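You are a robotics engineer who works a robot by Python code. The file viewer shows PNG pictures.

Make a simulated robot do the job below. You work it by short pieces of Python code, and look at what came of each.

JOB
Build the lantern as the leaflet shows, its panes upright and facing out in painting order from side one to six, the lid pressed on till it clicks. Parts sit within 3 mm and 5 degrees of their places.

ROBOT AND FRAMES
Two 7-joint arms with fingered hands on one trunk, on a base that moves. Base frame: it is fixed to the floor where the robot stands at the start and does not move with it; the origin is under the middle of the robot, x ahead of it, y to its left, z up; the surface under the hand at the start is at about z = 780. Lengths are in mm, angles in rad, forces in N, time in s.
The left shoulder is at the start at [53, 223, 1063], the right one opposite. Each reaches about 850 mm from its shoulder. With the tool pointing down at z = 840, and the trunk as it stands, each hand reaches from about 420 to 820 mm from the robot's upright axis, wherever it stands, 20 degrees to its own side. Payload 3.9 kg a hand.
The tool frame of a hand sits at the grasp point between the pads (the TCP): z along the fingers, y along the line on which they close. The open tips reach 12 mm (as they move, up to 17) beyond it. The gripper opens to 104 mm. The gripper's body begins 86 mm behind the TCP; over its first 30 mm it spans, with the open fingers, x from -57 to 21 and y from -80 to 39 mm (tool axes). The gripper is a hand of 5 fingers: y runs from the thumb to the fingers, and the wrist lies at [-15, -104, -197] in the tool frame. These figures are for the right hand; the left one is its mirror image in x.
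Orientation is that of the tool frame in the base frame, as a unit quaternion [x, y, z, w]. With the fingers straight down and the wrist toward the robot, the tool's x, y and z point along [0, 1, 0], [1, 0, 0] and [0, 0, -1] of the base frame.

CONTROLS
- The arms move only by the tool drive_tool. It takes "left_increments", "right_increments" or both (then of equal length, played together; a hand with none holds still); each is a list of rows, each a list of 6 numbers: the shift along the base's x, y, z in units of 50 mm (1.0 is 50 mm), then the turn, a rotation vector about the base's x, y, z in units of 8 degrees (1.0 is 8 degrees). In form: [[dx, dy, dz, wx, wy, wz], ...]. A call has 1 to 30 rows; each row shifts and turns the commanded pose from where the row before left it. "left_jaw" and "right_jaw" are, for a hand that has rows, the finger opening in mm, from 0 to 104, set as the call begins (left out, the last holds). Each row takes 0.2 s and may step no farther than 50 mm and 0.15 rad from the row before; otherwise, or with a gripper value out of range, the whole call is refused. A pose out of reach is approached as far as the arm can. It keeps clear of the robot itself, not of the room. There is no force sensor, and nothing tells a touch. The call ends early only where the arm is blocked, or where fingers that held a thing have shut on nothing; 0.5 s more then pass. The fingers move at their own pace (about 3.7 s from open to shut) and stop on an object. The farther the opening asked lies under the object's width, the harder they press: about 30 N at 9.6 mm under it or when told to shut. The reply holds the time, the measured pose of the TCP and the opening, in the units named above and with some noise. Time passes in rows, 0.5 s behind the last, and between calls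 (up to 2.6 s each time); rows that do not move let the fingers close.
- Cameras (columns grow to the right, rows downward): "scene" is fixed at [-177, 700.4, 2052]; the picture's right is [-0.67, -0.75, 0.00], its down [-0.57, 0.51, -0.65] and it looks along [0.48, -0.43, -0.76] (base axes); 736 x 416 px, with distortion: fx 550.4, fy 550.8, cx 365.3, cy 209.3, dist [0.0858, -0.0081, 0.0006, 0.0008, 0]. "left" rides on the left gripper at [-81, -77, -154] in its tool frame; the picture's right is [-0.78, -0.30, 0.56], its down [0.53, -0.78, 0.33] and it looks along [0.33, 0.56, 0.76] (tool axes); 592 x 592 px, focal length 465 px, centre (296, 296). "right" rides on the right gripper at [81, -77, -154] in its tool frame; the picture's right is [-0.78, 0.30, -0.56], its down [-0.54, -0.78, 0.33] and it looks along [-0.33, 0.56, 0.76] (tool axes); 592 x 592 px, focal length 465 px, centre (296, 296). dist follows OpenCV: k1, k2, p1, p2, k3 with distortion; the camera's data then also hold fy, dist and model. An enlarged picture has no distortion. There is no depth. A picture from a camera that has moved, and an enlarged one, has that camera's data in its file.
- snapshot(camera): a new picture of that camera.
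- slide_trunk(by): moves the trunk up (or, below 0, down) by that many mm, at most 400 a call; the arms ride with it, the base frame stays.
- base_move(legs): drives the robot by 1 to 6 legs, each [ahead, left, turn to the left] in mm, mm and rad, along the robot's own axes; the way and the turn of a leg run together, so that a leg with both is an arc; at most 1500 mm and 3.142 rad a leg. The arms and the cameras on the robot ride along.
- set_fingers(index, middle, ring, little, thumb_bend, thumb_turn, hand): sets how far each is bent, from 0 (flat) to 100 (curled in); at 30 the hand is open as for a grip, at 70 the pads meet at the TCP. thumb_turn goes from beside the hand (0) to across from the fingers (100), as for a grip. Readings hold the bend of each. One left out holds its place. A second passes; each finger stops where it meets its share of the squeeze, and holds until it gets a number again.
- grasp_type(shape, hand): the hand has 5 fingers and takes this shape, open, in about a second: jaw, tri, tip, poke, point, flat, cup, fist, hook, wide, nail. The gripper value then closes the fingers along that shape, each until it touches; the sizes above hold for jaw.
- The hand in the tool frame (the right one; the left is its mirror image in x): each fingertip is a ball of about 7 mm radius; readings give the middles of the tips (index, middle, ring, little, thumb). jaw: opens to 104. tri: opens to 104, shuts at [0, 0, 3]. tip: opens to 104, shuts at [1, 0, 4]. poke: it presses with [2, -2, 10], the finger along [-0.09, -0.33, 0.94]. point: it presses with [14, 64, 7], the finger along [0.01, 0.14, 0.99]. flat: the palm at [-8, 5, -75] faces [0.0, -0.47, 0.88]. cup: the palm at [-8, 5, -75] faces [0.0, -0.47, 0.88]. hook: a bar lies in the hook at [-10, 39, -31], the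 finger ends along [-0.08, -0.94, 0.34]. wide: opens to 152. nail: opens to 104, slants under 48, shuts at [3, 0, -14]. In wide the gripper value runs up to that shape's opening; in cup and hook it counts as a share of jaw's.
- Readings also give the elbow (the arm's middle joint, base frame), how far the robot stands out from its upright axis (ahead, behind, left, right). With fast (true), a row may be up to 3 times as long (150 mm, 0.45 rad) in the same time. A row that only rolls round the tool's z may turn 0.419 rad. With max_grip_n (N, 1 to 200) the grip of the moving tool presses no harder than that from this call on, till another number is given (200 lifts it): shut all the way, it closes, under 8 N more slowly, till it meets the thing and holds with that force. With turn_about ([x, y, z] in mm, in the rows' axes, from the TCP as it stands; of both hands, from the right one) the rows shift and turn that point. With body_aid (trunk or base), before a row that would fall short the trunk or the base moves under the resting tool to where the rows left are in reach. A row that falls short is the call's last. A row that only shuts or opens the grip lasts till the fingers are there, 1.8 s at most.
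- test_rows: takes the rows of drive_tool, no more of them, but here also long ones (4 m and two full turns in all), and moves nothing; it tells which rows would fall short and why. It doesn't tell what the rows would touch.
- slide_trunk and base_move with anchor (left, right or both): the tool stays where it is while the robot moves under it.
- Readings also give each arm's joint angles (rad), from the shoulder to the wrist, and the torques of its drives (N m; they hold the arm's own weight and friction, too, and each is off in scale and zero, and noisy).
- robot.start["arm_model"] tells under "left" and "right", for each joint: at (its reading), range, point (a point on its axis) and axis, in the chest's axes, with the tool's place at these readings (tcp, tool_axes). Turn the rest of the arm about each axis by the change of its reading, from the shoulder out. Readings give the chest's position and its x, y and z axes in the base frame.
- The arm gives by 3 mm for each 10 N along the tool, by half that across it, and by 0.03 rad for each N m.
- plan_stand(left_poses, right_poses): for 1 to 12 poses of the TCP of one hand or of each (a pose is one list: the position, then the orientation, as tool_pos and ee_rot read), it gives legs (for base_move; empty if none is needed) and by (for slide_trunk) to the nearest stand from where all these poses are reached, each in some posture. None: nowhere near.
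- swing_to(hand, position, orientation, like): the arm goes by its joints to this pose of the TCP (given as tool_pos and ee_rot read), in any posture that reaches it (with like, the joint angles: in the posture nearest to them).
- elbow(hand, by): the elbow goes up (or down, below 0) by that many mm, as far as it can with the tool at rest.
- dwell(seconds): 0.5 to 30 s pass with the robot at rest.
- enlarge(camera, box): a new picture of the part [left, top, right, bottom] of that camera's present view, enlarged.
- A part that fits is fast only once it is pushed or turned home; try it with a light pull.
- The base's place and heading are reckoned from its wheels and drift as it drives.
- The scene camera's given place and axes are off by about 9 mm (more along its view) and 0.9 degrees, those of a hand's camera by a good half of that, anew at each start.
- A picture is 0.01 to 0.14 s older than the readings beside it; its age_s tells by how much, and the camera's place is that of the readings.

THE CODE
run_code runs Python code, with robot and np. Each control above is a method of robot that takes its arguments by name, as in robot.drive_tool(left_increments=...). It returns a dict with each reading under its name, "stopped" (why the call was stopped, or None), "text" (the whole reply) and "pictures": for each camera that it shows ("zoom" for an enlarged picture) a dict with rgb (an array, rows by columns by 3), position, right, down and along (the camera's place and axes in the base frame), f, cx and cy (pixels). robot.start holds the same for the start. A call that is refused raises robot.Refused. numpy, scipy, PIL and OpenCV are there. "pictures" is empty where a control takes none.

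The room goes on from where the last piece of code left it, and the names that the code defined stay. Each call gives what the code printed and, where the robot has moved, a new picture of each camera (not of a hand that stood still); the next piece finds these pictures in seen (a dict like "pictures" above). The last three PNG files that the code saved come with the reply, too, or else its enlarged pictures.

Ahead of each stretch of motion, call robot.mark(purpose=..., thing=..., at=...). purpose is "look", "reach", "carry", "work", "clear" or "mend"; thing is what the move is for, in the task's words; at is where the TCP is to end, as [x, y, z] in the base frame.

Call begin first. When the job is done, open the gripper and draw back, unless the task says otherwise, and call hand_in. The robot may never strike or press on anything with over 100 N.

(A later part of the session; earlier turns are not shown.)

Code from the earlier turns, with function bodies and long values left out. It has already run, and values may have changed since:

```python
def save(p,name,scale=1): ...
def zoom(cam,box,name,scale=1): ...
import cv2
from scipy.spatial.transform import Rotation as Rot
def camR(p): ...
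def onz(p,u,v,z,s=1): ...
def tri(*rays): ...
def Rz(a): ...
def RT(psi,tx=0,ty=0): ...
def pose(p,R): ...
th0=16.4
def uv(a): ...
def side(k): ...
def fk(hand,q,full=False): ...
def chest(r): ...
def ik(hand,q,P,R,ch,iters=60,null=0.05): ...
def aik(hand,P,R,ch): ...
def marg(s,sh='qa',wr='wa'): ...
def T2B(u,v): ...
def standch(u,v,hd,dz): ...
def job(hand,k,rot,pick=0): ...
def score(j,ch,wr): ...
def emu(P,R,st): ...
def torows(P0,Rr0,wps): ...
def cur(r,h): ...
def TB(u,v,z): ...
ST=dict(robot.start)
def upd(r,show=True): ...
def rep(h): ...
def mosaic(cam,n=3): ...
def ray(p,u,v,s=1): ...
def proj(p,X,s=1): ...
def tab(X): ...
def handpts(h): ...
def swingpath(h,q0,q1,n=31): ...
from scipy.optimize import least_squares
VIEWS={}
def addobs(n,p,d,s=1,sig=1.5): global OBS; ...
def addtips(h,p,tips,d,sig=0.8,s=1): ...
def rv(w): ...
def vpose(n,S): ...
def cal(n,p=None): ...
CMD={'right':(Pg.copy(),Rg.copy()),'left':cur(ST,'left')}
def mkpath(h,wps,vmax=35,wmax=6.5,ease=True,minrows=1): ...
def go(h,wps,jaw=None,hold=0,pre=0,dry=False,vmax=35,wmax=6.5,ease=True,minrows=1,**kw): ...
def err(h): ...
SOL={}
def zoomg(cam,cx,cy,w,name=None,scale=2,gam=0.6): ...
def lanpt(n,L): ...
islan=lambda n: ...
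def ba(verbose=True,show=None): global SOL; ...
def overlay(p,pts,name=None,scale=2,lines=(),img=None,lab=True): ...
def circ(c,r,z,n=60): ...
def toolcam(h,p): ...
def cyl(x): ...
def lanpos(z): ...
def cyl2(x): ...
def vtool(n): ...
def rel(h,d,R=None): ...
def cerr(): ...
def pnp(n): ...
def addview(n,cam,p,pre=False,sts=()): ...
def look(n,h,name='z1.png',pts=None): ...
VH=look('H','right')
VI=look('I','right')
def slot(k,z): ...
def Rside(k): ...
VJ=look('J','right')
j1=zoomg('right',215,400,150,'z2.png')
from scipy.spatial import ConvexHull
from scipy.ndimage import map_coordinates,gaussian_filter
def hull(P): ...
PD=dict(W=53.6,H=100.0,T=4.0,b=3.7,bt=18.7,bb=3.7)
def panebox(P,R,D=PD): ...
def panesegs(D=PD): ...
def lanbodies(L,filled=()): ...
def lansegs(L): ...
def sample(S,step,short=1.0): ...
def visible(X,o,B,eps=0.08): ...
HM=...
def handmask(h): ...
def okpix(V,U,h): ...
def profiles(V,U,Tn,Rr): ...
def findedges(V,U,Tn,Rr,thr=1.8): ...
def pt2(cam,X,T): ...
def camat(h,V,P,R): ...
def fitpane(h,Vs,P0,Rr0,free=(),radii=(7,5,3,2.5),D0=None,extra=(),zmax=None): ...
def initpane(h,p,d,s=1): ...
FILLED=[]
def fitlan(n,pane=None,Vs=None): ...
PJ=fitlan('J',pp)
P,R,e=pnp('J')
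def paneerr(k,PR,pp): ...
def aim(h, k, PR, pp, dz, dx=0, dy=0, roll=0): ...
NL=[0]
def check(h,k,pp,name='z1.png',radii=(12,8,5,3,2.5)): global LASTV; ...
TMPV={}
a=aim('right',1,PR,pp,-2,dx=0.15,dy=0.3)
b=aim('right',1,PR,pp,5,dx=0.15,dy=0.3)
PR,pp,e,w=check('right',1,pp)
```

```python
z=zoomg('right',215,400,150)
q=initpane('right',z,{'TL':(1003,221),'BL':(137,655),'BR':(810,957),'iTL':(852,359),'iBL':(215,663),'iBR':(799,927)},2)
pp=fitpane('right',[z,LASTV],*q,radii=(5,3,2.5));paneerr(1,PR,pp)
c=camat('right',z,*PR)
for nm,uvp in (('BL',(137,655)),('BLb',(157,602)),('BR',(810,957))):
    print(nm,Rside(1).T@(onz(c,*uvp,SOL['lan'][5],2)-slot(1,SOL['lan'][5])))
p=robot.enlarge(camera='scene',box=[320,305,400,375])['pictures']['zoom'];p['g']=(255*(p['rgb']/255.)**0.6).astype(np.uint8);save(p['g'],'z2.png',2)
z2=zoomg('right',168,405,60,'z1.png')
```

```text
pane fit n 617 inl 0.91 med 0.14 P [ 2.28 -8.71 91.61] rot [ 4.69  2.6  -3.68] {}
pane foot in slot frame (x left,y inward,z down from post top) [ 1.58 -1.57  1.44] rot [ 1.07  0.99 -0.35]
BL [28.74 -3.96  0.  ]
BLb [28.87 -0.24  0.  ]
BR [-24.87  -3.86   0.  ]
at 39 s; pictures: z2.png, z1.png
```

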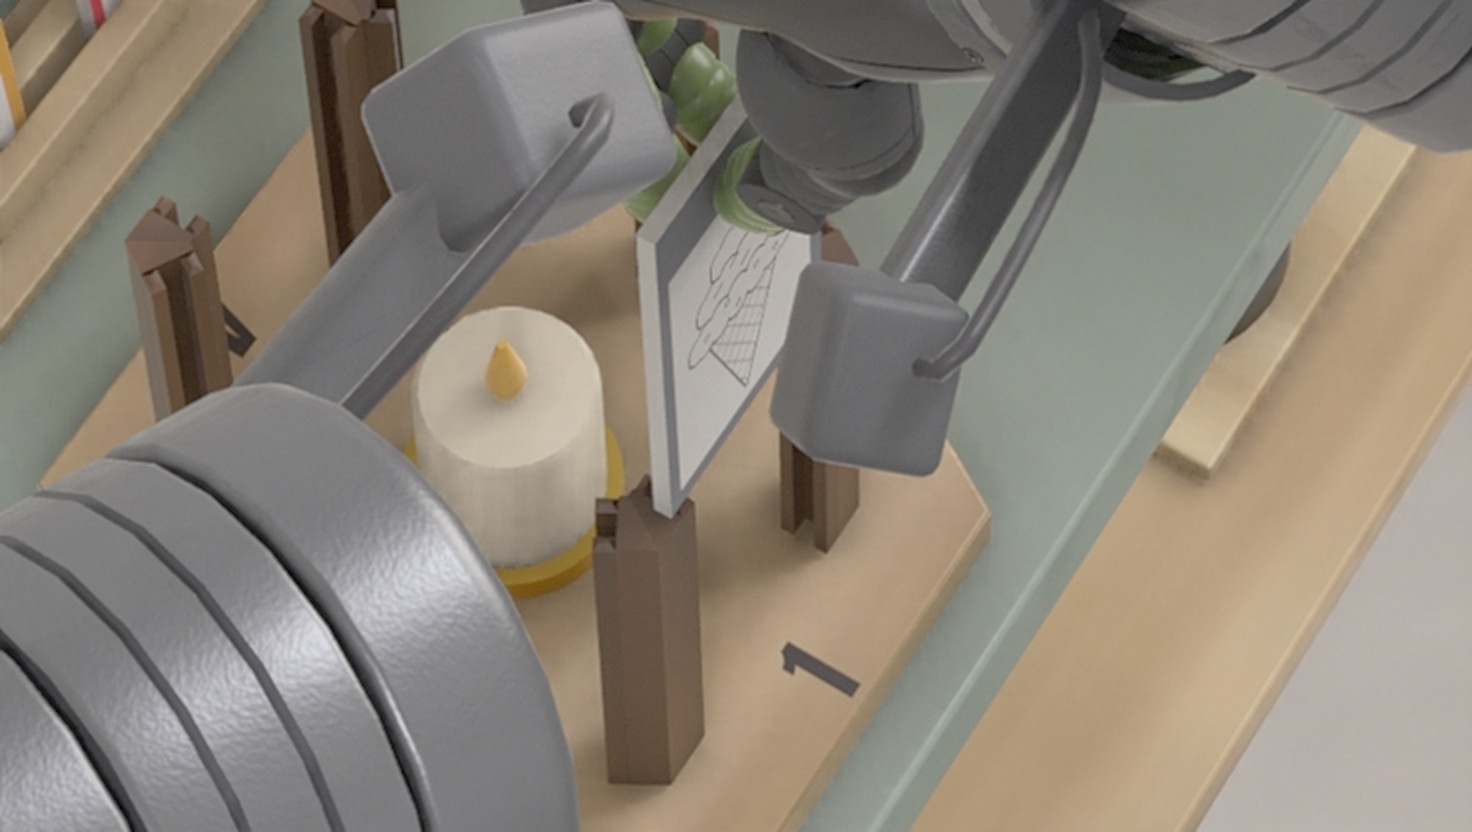

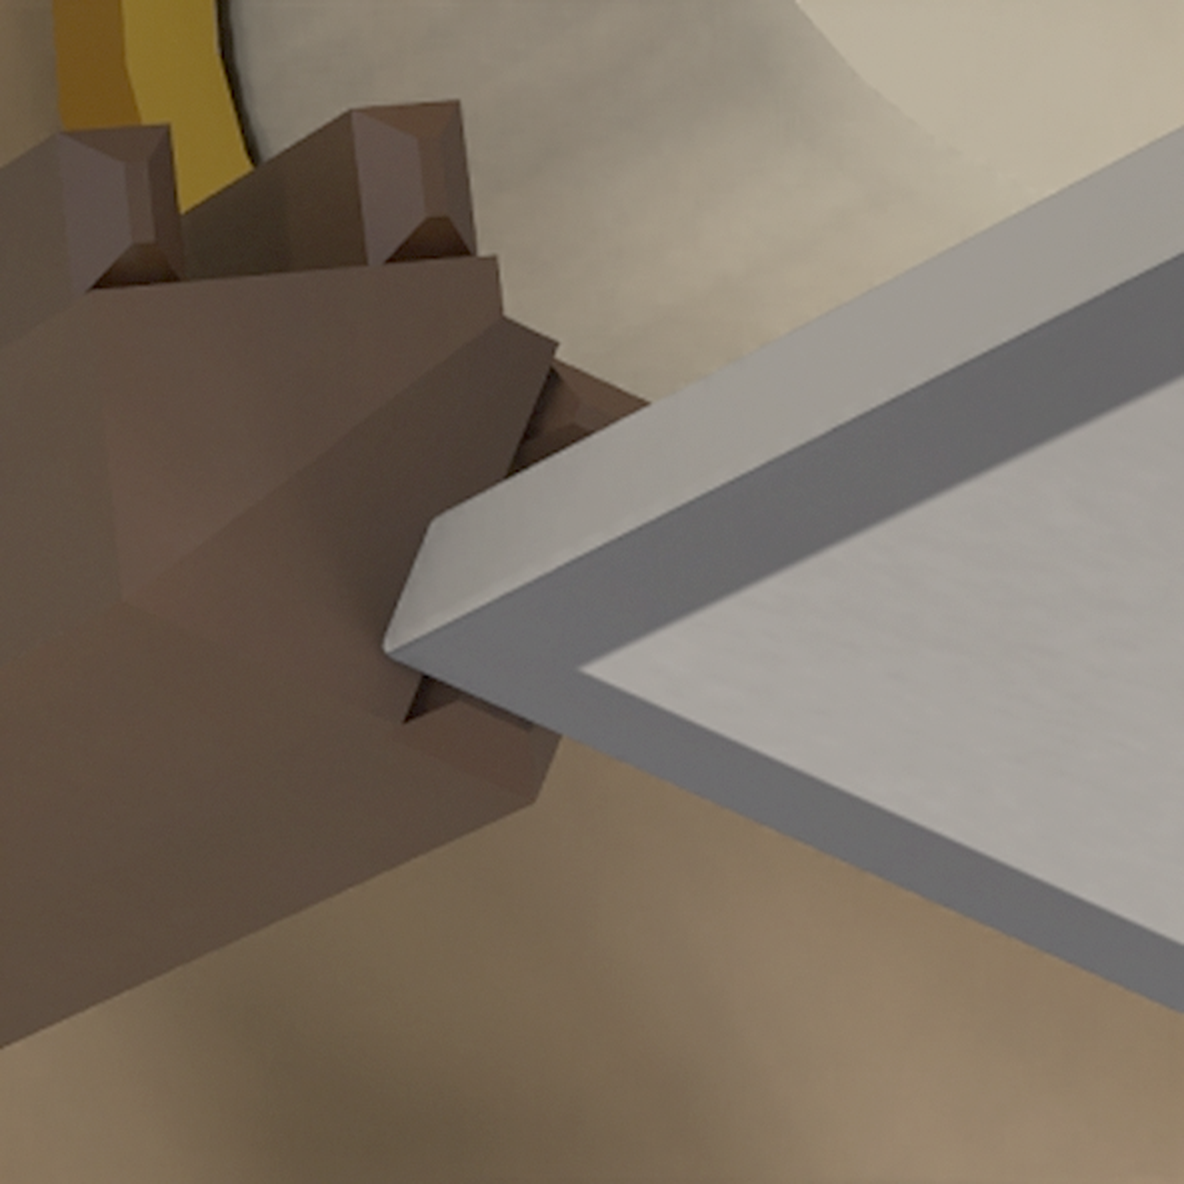

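```python
def coarse(h,V,pp,span=5):
    c=toolcam(h,V);g=gaussian_filter(V['rgb'].min(2).astype(float),1.2);D=PD
    def rect(i):
        x=D['W']/2-D['b']-i;z0=-D['bb']-1.8*i;z1=-D['H']+D['bt']+1.8*i;y=-D['T']/2;cs=np.array([(x,y,z0),(x,y,z1),(-x,y,z1),(-x,y,z0)])
        return np.concatenate([cs[j]+(cs[(j+1)%4]-cs[j])*np.linspace(.05,.95,14)[:,None] for j in range(4)])
    A,B=rect(0.7),rect(-0.7);G=pp[0]-pp[1][:,2]*88;best=(-1e9,)
    ok=okpix(V,proj(c,A@pp[1].T+pp[0]),h);A=A[ok];B=B[ok]
    for a in np.arange(-span,span+.1,0.3):
        for b in np.arange(-span,span+.1,0.3):
            for yw in (-3,0,3):
                R=rv(np.radians([a,b,yw]))@pp[1];P=G+R[:,2]*88
                s=[map_coordinates(g,(proj(c,X@R.T+P)-0.5).T[::-1],order=1) for X in(A,B)];sc=np.clip(s[0]-s[1],-20,60).mean()
                if sc>best[0]: best=(sc,P,R)
    return best[1:]
def check(h,k,pp,name='z1.png',span=3):
    NL[0]+=1;n=f'c{NL[0]}';V=look(n,h,None);cx=215 if h=='right' else 377;z=zoomg(h,cx,400 if h=='right' else 425,150)
    global LASTV,LASTZ;LASTV=V;LASTZ=z
    if span: pp=coarse(h,z,pp,span)
    PR=fitlan(n,pp);B=[np.c_[E[:,:3]@PR[1],E[:,3]+E[:,:3]@PR[0]] for E in lanbodies(SOL['lan'],FILLED)]
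    pp=fitpane(h,[z,V],pp[0],pp[1],extra=B,radii=(7,6,4,3,2.5));PR=fitlan(n,pp);e,w=paneerr(k,PR,pp)
    c=camat(h,z,*PR);L=SOL['lan'];ln=[([lanpt(a,L) for a in(f'G{k}-1',f'G{k}-2',f'G{k}+2',f'G{k}+1',f'G{k}-1')],(0,255,255))]
    ln+=[([PR[0]+PR[1]@(pp[0]+pp[1]@x) for x in s],(255,0,0)) for s in panesegs()[8:]]
    overlay(c,{},name,lines=ln);TMPV[n]=VIEWS.pop(n);TMPV[n]['PR']=PR
    return PR,pp,e,w
PRu=(CMD['right'][0]+TB(-0.7,1.06,0),PR[1]);ppm=(np.array([2.0,-8.2,92.1]),rv(np.radians([4.3,2.35,-3.6])))
robot.mark(purpose='mend',thing='grey pane (side one)',at=slot(1,886).tolist())
r=go('right',[aim('right',1,PRu,ppm,-2.0,dx=1.8,dy=0,roll=4)],minrows=3)
PR,pp,e,w=check('right',1,pp)
```

```text
right t 40.0 pos [296.7 311.6 990.6] tab [372.61 215.15 990.6 ] psi 12.37 z [0.065, 0.043, -0.997] gap 0.4 
  q [1.766, -0.127, -1.655, 1.819, 1.033, -1.723, 2.012] elbow [354.5, 11.1, 1221.6] 
  bend [70.0, 70.0, 100.0, 100.0, 68.0, 100.0] tips [[9.2, 4.4, 3.5], [-9.1, 5.9, 4.7], [-25.1, -4.7, -64.9], [-37.7, -5.6, -69.7], [0.0, -9.4, 2.2]] 
  tq [17.61, 2.46, 8.73, -0.79, -0.88, -0.64, 0.12]
  meas-cmd [-0.05  0.03  0.06] rot deg [-0.02 -0.15  0.05] chest [-37.5, 67.6, 1171.4]
lantern fit n 874 inl 0.94 med 0.19 dP [-1.45  0.29 -0.54] drot [0.03 0.02 0.02] true-cmd [-0.37  0.36 -0.03]
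pane fit n 621 inl 0.91 med 0.14 P [  2.   -10.01  92.17] rot [ 5.54  2.28 -3.55] {}
lantern fit n 874 inl 0.94 med 0.19 dP [-1.45  0.29 -0.54] drot [0.03 0.02 0.02] true-cmd [-0.37  0.36 -0.03]
pane foot in slot frame (x left,y inward,z down from post top) [ 1.02 -1.38 -1.76] rot [1.19 3.84 0.08]
at 40 s; pictures: scene, right, z1.png
```

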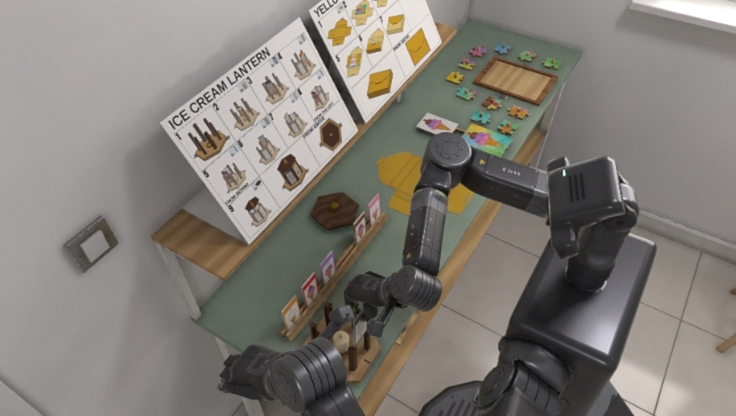

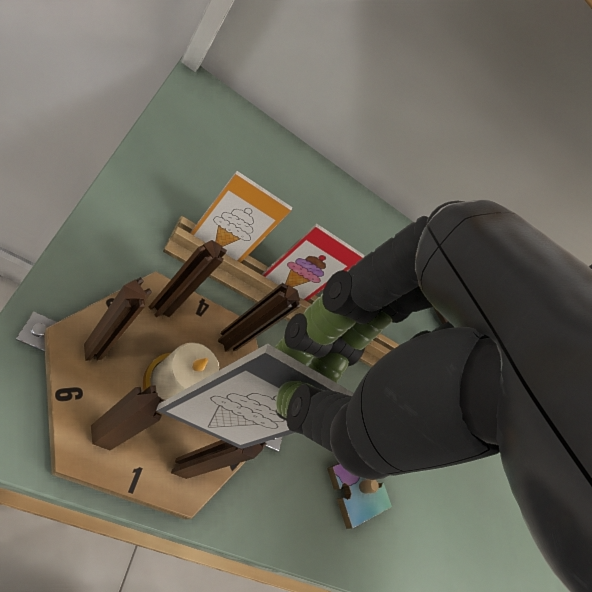

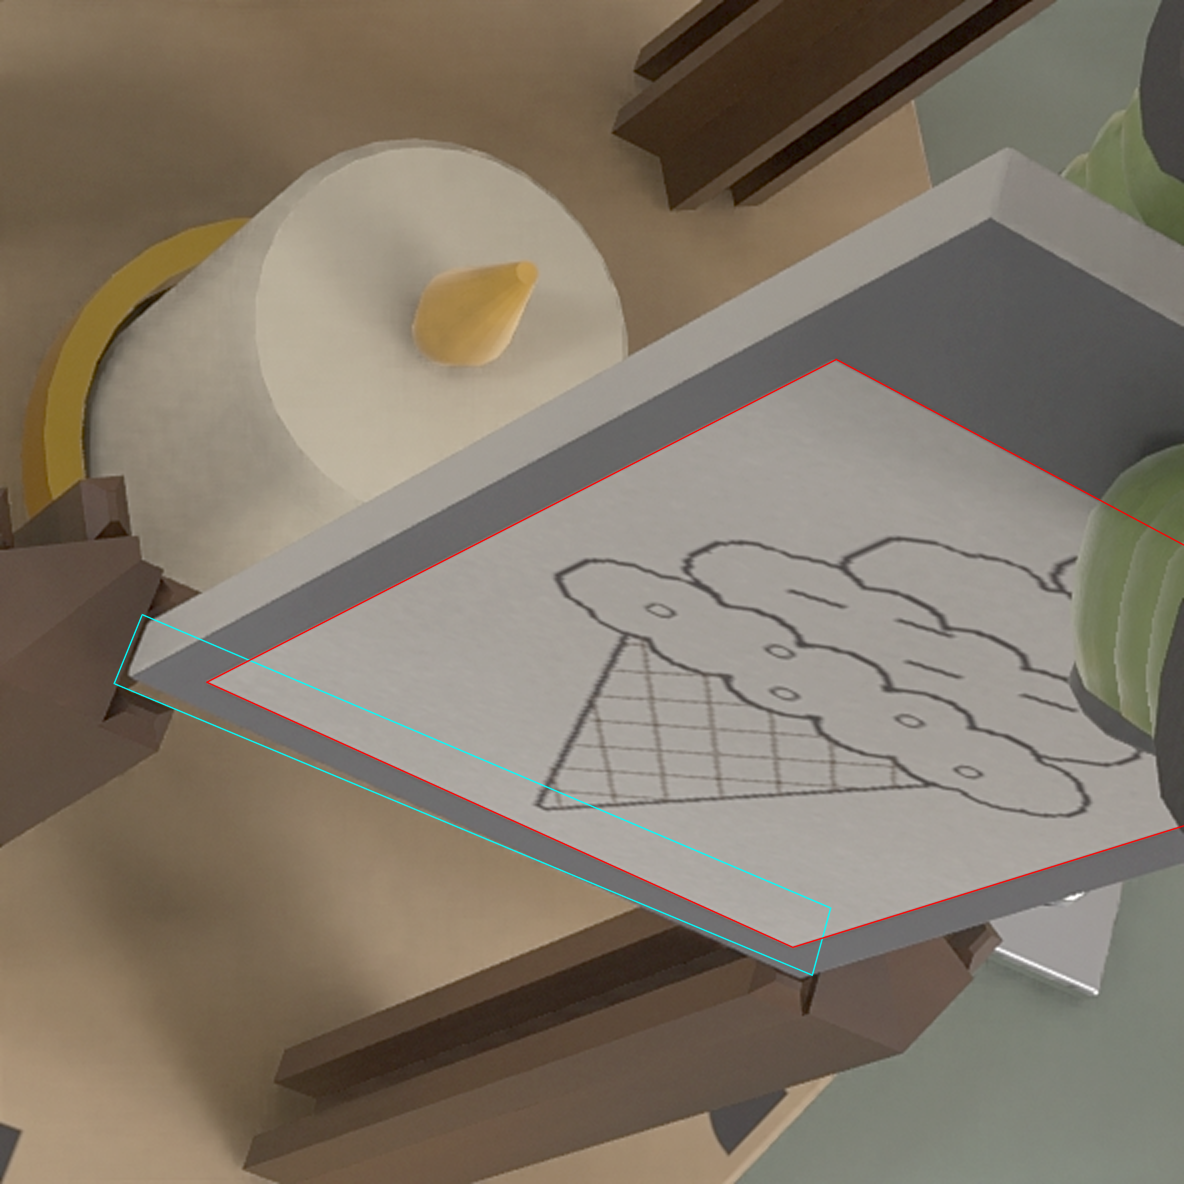

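```python
def play(h,poses,jaw=None,**kw):
    rows=torows(*CMD[h],poses);t=robot.test_rows(**{h+'_increments':rows})['text']
    if 'every row is in reach' not in t: print(t);raise RuntimeError('not in reach')
    a={h+'_increments':rows};a.update(kw)
    if jaw is not None:a[h+'_jaw']=jaw
    r=upd(robot.drive_tool(**a))
    if r.get('stopped'): CMD[h]=cur(ST,h);rep(h);print(r['text'][:600]);raise RuntimeError('stopped')
    CMD[h]=(np.array(poses[-1][0]),poses[-1][1]);rep(h);err(h);return r
seq=[(-1.8,1.3,.6,4.5),(-.5,1.3,.8,5),(1,1.0,.9,5),(1.4,-.4,1,5),(1.8,-1.4,1.1,5),(4,-1.4,1.1,4.7),(7,-1.1,1.1,4)]
r=play('right',[aim('right',1,PR,pp,*s) for s in seq])
PR,pp,e,w=check('right',1,pp)
```

```text
right t 41.9 pos [297.8 309.6 981.5] tab [373.1  212.92 981.5 ] psi 12.28 z [0.078, 0.05, -0.996] gap 0.4 
  q [1.738, -0.122, -1.66, 1.834, 0.991, -1.737, 2.019] elbow [355.9, 11.7, 1206.9] 
  bend [70.0, 70.0, 100.0, 100.0, 68.0, 100.0] tips [[9.2, 4.4, 3.5], [-9.1, 5.9, 4.7], [-25.1, -4.7, -64.9], [-37.7, -5.6, -69.7], [0.0, -9.4, 2.2]] 
  tq [17.34, 2.03, 8.36, -0.49, -1.18, -0.45, 0.23]
  meas-cmd [-0.11  0.18 -0.31] rot deg [ 0.    0.19 -0.06] chest [-37.5, 67.3, 1170.2]
lantern fit n 868 inl 0.94 med 0.19 dP [-0.03  0.34 -0.38] drot [ 0.03 -0.04  0.05] true-cmd [0.6  0.36 0.18]
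pane fit n 612 inl 0.91 med 0.14 P [  2.87 -10.97  92.03] rot [ 6.15  2.85 -3.65] {}
lantern fit n 869 inl 0.94 med 0.19 dP [-0.03  0.34 -0.38] drot [ 0.03 -0.03  0.05] true-cmd [0.6  0.36 0.18]
pane foot in slot frame (x left,y inward,z down from post top) [-0.21  0.7   6.71] rot [ 0.88  4.57 -0.07]
at 42 s; pictures: scene, right, z1.png
```

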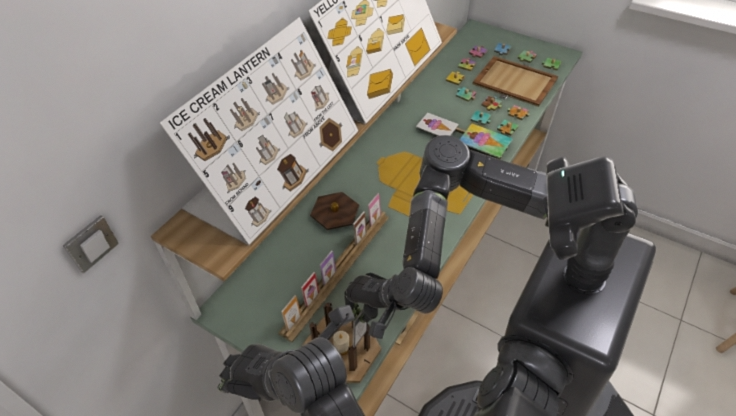

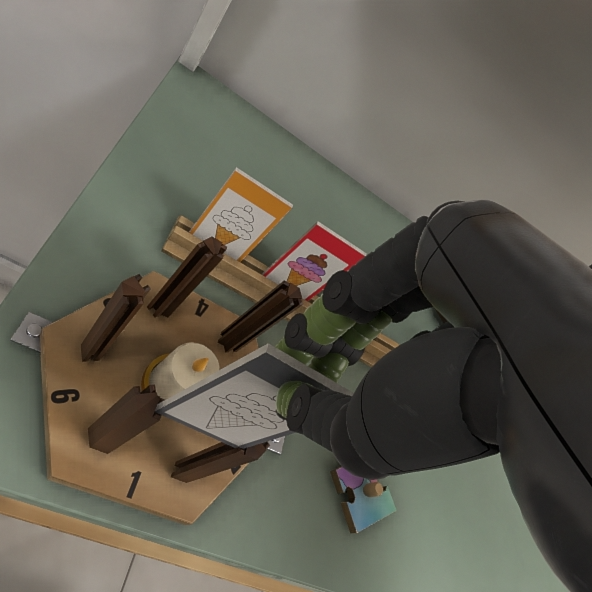

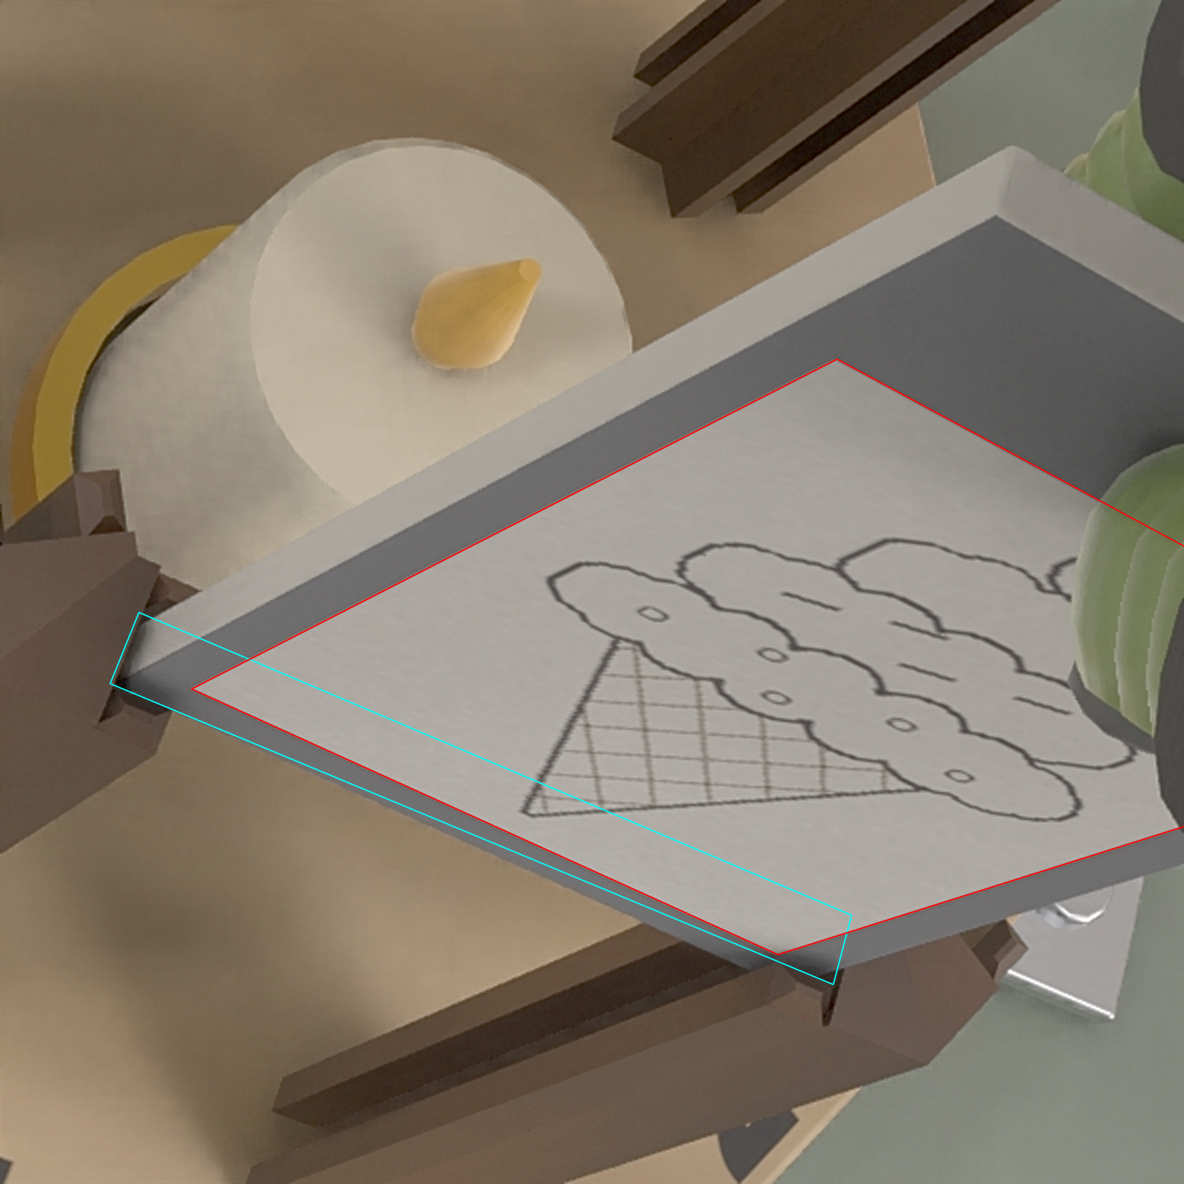

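```python
robot.mark(purpose='carry',thing='grey pane (side one)',at=slot(1,886).tolist())
seq=[(9,0,.2,2.7),(13,0,.2,1),(20,0,.2,0),(32,0,.2,0),(47,0,.2,0),(62,0,.2,0),(77,0,.2,0),(90,0,.2,0),(98,0,.2,0),(101.8,0,.2,0)]
r=play('right',[aim('right',1,PR,pp,*s) for s in seq])
PR,pp,e,w=check('right',1,pp,span=0)
```

```text
right t 44.2 pos [294.5 316.6 888.2] tab [371.91 220.57 888.2 ] psi 12.85 z [0.122, -0.021, -0.992] gap 0.4 
  q [1.356, -0.182, -1.686, 1.712, 0.613, -1.861, 1.873] elbow [336.6, 25.0, 1087.3] 
  bend [70.0, 70.0, 100.0, 100.0, 68.0, 100.0] tips [[9.2, 4.4, 3.5], [-9.1, 5.9, 4.7], [-25.1, -4.7, -64.9], [-37.7, -5.6, -69.7], [0.0, -9.4, 2.2]] 
  tq [16.24, -4.26, 8.22, 2.17, -1.18, -0.14, 0.31]
  meas-cmd [0.6  0.23 1.28] rot deg [-0.03 -0.19  0.12] chest [-37.7, 67.0, 1171.3]
lantern fit n 619 inl 0.93 med 0.2 dP [-0.06 -0.42 -0.46] drot [-0.04  0.02 -0.04] true-cmd [1.09 0.68 0.33]
pane fit n 162 inl 0.81 med 0.06 P [  9.87 -15.58  72.42] rot [ 3.04 -2.11 -2.05] {}
lantern fit n 553 inl 0.93 med 0.2 dP [-0.06 -0.43 -0.45] drot [-0.03  0.03 -0.03] true-cmd [1.09 0.67 0.35]
pane foot in slot frame (x left,y inward,z down from post top) [ 8.52 -5.19 83.02] rot [-3.22 -5.02  1.72]
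at 44 s; pictures: scene, right, z1.png
```

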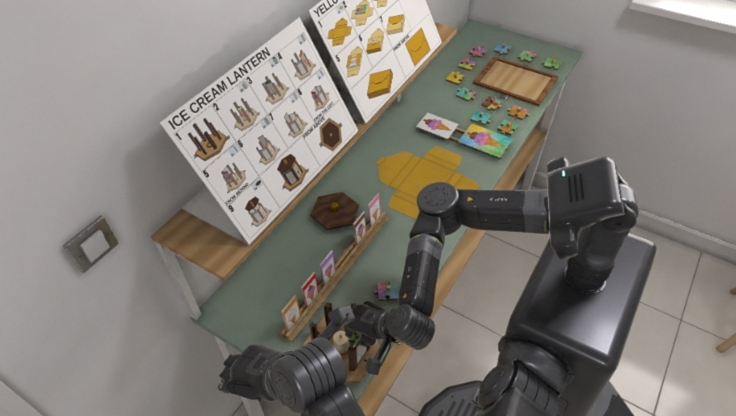

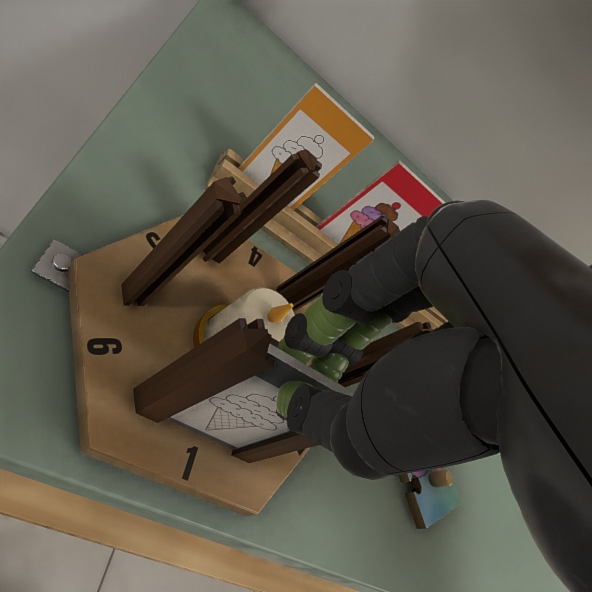

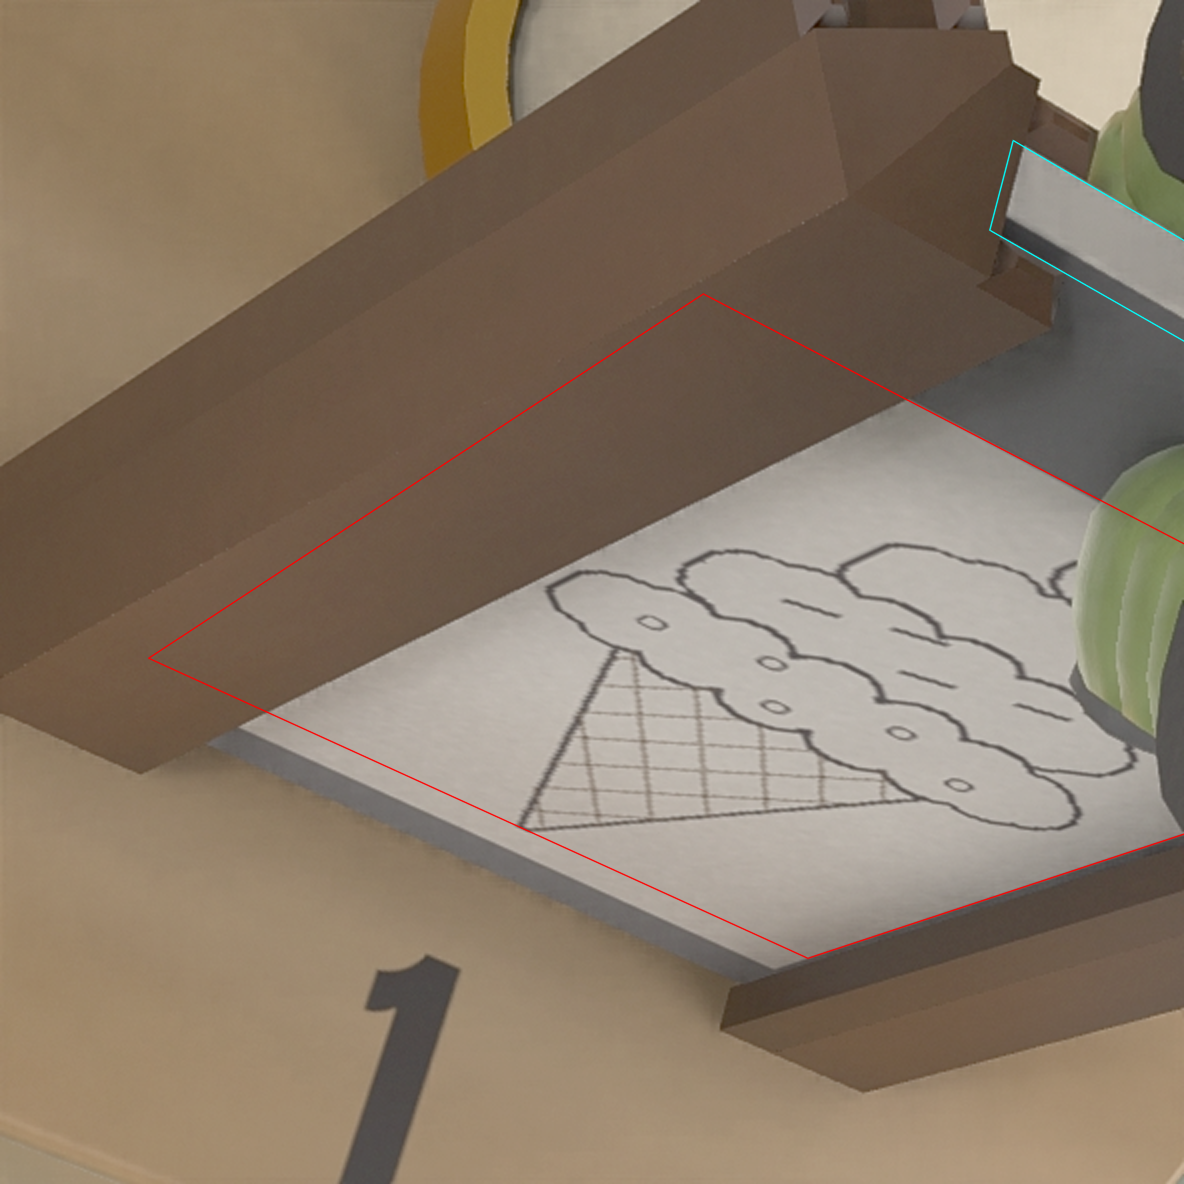

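```python
FILLED.append(1)
robot.mark(purpose='clear',thing='grey pane (side one)',at=slot(1,925).tolist())
r=go('right',[],jaw=22,hold=1)
robot.mark(purpose='reach',thing='orange pane (side two)',at=TB(565.3,228.2,879).tolist())
r=go('right',[(CMD['right'][0]+[0,0,36],CMD['right'][1],18),(TB(470,225,940),RT(th0)),(TB(563,228,918),RT(th0)),(TB(565.3,228.2,879),RT(th0),13)],vmax=32)
VK=look('K','right')
```

```text
right t 46.0 pos [294.  317.  888.4] tab [371.54 221.09 888.4 ] psi 12.76 z [0.12, -0.019, -0.993] gap 18.7 
  q [1.356, -0.182, -1.686, 1.712, 0.613, -1.861, 1.873] elbow [336.6, 25.0, 1087.3] 
  bend [61.0, 61.0, 96.0, 96.0, 63.0, 100.0] tips [[9.6, 18.0, 3.8], [-7.5, 18.3, 3.9], [-24.7, -5.8, -57.0], [-36.4, -7.7, -62.0], [-0.4, -18.5, 4.0]] 
  tq [16.57, -2.69, 8.25, 1.94, -1.03, -0.5, 0.22]
  meas-cmd [0.23 0.76 1.48] rot deg [ 0.07 -0.13  0.04] chest [-37.8, 67.0, 1171.3]
right t 49.0 pos [477.5 379.9 877. ] tab [565.33 229.63 877.  ] psi 16.26 z [-0.001, -0.004, -1.0] gap 18.9 
  q [1.374, -0.208, -1.518, 0.976, 0.705, -1.306, 1.292] elbow [335.4, 32.3, 1097.2] 
  bend [61.0, 61.0, 95.0, 96.0, 63.0, 100.0] tips [[7.4, 17.3, 3.9], [-7.5, 18.3, 3.9], [-25.0, -6.8, -54.6], [-36.4, -7.7, -62.0], [-0.4, -18.5, 4.0]] 
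  tq [21.3, -3.73, 6.42, 1.77, -1.01, 0.14, 0.19]
  meas-cmd [ 0.03  1.43 -2.  ] rot deg [-0.23  0.11 -0.14] chest [-38.6, 67.2, 1170.8]
at 49 s; pictures: scene, right, z1.png
```

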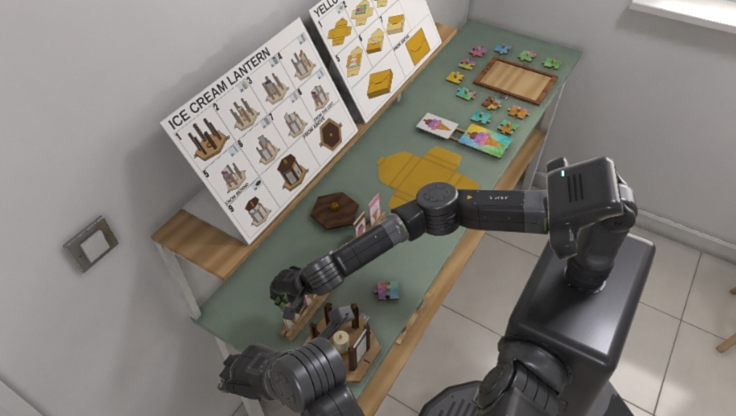

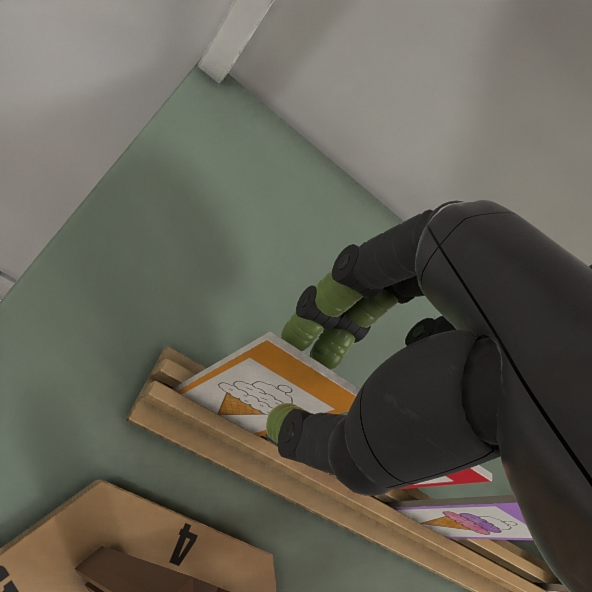

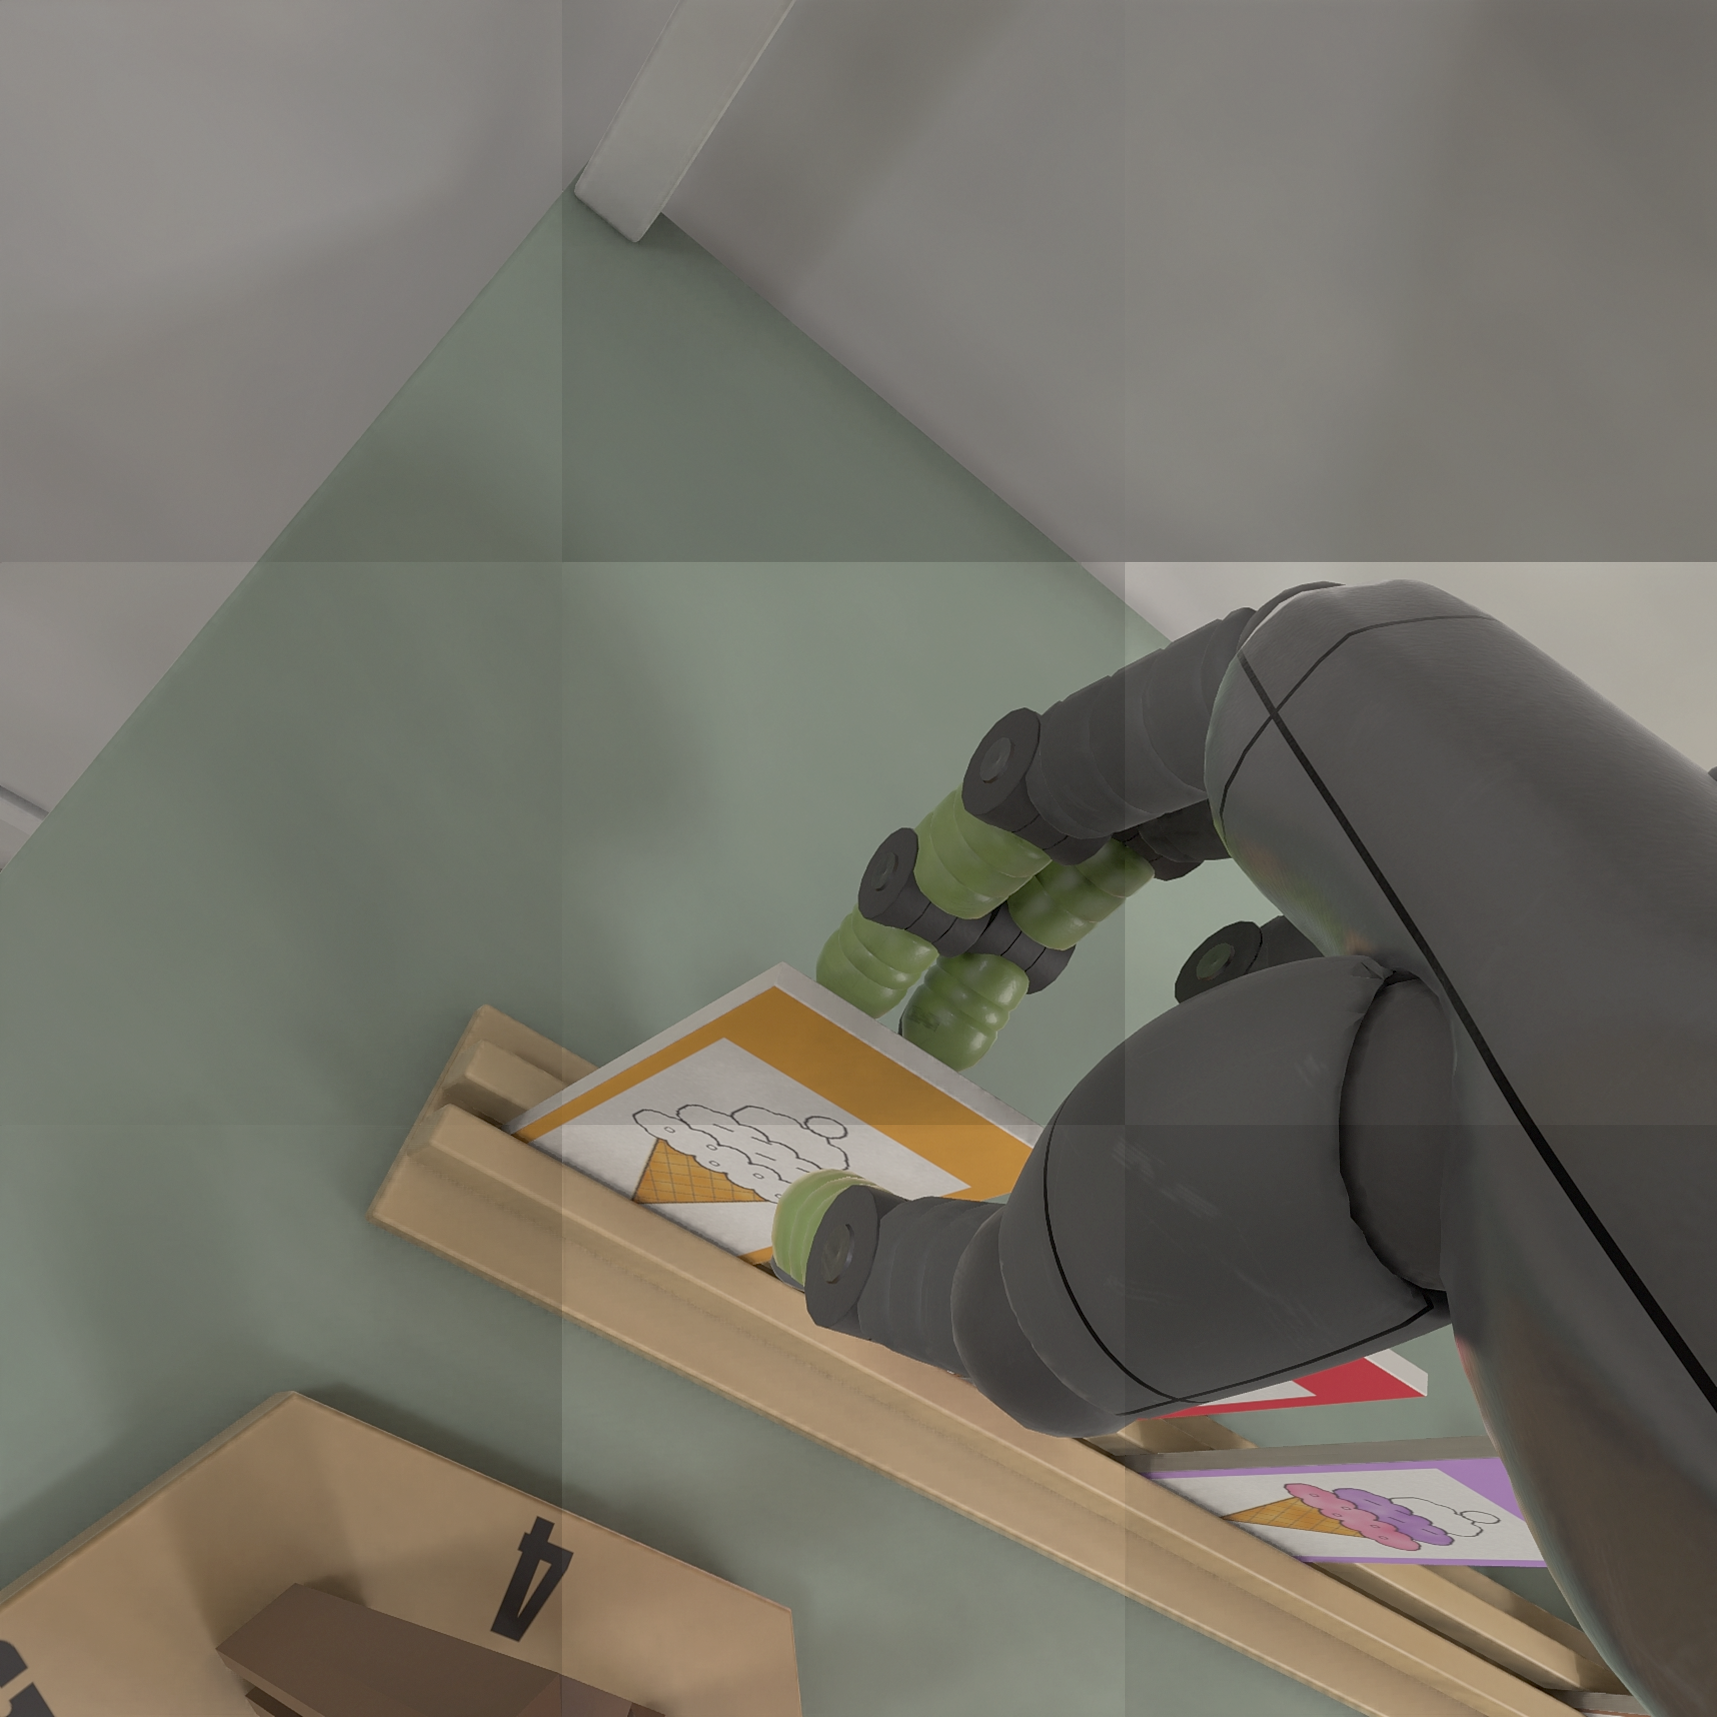

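```python
print(onz(toolcam('right',VK),774,986,-8.5))
r=go('right',[],jaw=0,hold=2,max_grip_n=8)
assert ST['right_finger_gap']<3
def hover(k,pp,dz,dx,roll):
    Rs=Rside(k);Rw=Rs@Rot.from_euler('y',roll,degrees=True).as_matrix();Pw=slot(k,SOL['lan'][5]-dz)+Rs@np.array([dx,0,0]);Rt=Rw@pp[1].T
    return Pw-Rt@pp[0],Rt
pp0=(np.array([0.5,-5.5,91.3]),rv(np.radians([2.3,1,-2])))
robot.mark(purpose='carry',thing='orange pane (side two)',at=slot(2,886).tolist())
hv=hover(2,pp0,-7,1.3,5)
r=go('right',[(TB(565.3,228.2,908),RT(th0),14),(TB(537,190,952),RT(th0+6)),(TB(485,125,1008),RT(th0+28)),(hv[0]+TB(15,-12,12),RT(th0+54,-2,3)),hv],vmax=30)
PR,pp,e,w=check('right',2,pp0,span=6)
```

```text
[26.2   1.07 -8.5 ]
right t 50.8 pos [477.5 380.1 877.2] tab [565.39 229.82 877.2 ] psi 16.26 z [-0.001, -0.004, -1.0] gap 3.0 
  q [1.374, -0.209, -1.52, 0.976, 0.705, -1.307, 1.292] elbow [335.4, 32.3, 1097.2] 
  bend [70.0, 70.0, 99.0, 100.0, 69.0, 100.0] tips [[8.0, 6.9, 4.4], [-8.7, 7.2, 4.1], [-24.7, -7.7, -61.9], [-35.3, -8.2, -66.8], [0.3, -7.4, 2.0]] 
  tq [21.54, -2.92, 6.74, 2.18, -0.91, 0.07, 0.19]
  meas-cmd [ 0.09  1.62 -1.8 ] rot deg [-0.23  0.11 -0.14] chest [-38.6, 67.4, 1170.8]
Traceback (most recent call last):
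  File "code50", line 3, in <module>
    assert ST['right_finger_gap']<3
           ^^^^^^^^^^^^^^^^^^^^^^^^
AssertionError
at 51 s; pictures: scene, right
```

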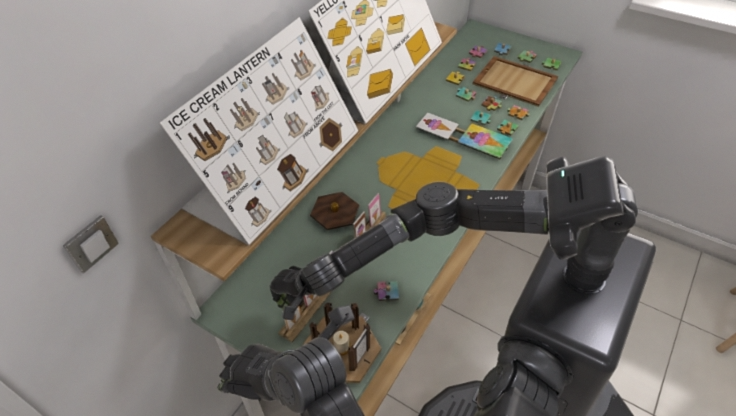

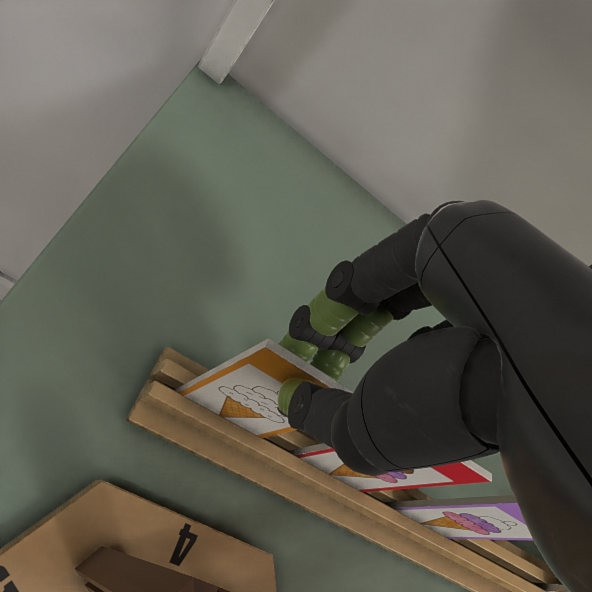

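```python
def hover(k,pp,dz,dx,roll):
    Rs=Rside(k);Rw=Rs@Rot.from_euler('y',roll,degrees=True).as_matrix();Pw=slot(k,SOL['lan'][5]-dz)+Rs@np.array([dx,0,0]);Rt=Rw@pp[1].T
    return Pw-Rt@pp[0],Rt
pp0=(np.array([0,-4,91.3]),rv(np.radians([2.3,0.5,-1])))
robot.mark(purpose='carry',thing='orange pane (side two)',at=slot(2,886).tolist())
hv=hover(2,pp0,-7,1.3,5)
r=go('right',[(TB(564.6,228.2,908),RT(th0),14),(TB(537,190,952),RT(th0+6)),(TB(485,125,1008),RT(th0+28)),(hv[0]+TB(15,-12,12),RT(th0+54,-2,3)),hv],vmax=30)
PR,pp,e,w=check('right',2,pp0,span=7)
```

```text
right t 54.0 pos [340.2 275.3 995.3] tab [404.09 168.05 995.3 ] psi 74.84 z [-0.065, 0.057, -0.996] gap 3.0 
  q [1.45, 0.34, -1.335, 1.883, 1.203, -1.152, 0.553] elbow [392.7, -135.5, 1122.0] 
  bend [70.0, 70.0, 100.0, 100.0, 69.0, 100.0] tips [[8.0, 6.9, 4.4], [-8.7, 7.2, 4.1], [-25.0, -4.3, -66.1], [-37.1, -6.2, -72.0], [0.3, -7.4, 2.0]] 
  tq [18.45, -1.27, 9.06, 1.4, -0.47, 0.8, 0.25]
  meas-cmd [ 0.24 -0.01  1.01] rot deg [-0.06 -0.04 -0.19] chest [-37.5, 66.1, 1171.2]
lantern fit n 694 inl 0.94 med 0.18 dP [-0.17 -0.16 -1.02] drot [0.04 0.01 0.04] true-cmd [ 0.57  0.35 -0.12]
pane fit n 592 inl 0.74 med 0.16 P [-1.77 -5.02 92.16] rot [ 3.44 -0.18  0.84] {}
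lantern fit n 706 inl 0.94 med 0.18 dP [-0.17 -0.17 -1.03] drot [0.04 0.01 0.04] true-cmd [ 0.56  0.35 -0.12]
pane foot in slot frame (x left,y inward,z down from post top) [-0.78 -0.31 -5.84] rot [1.14 4.31 1.95]
at 54 s; pictures: scene, right, z1.png
```

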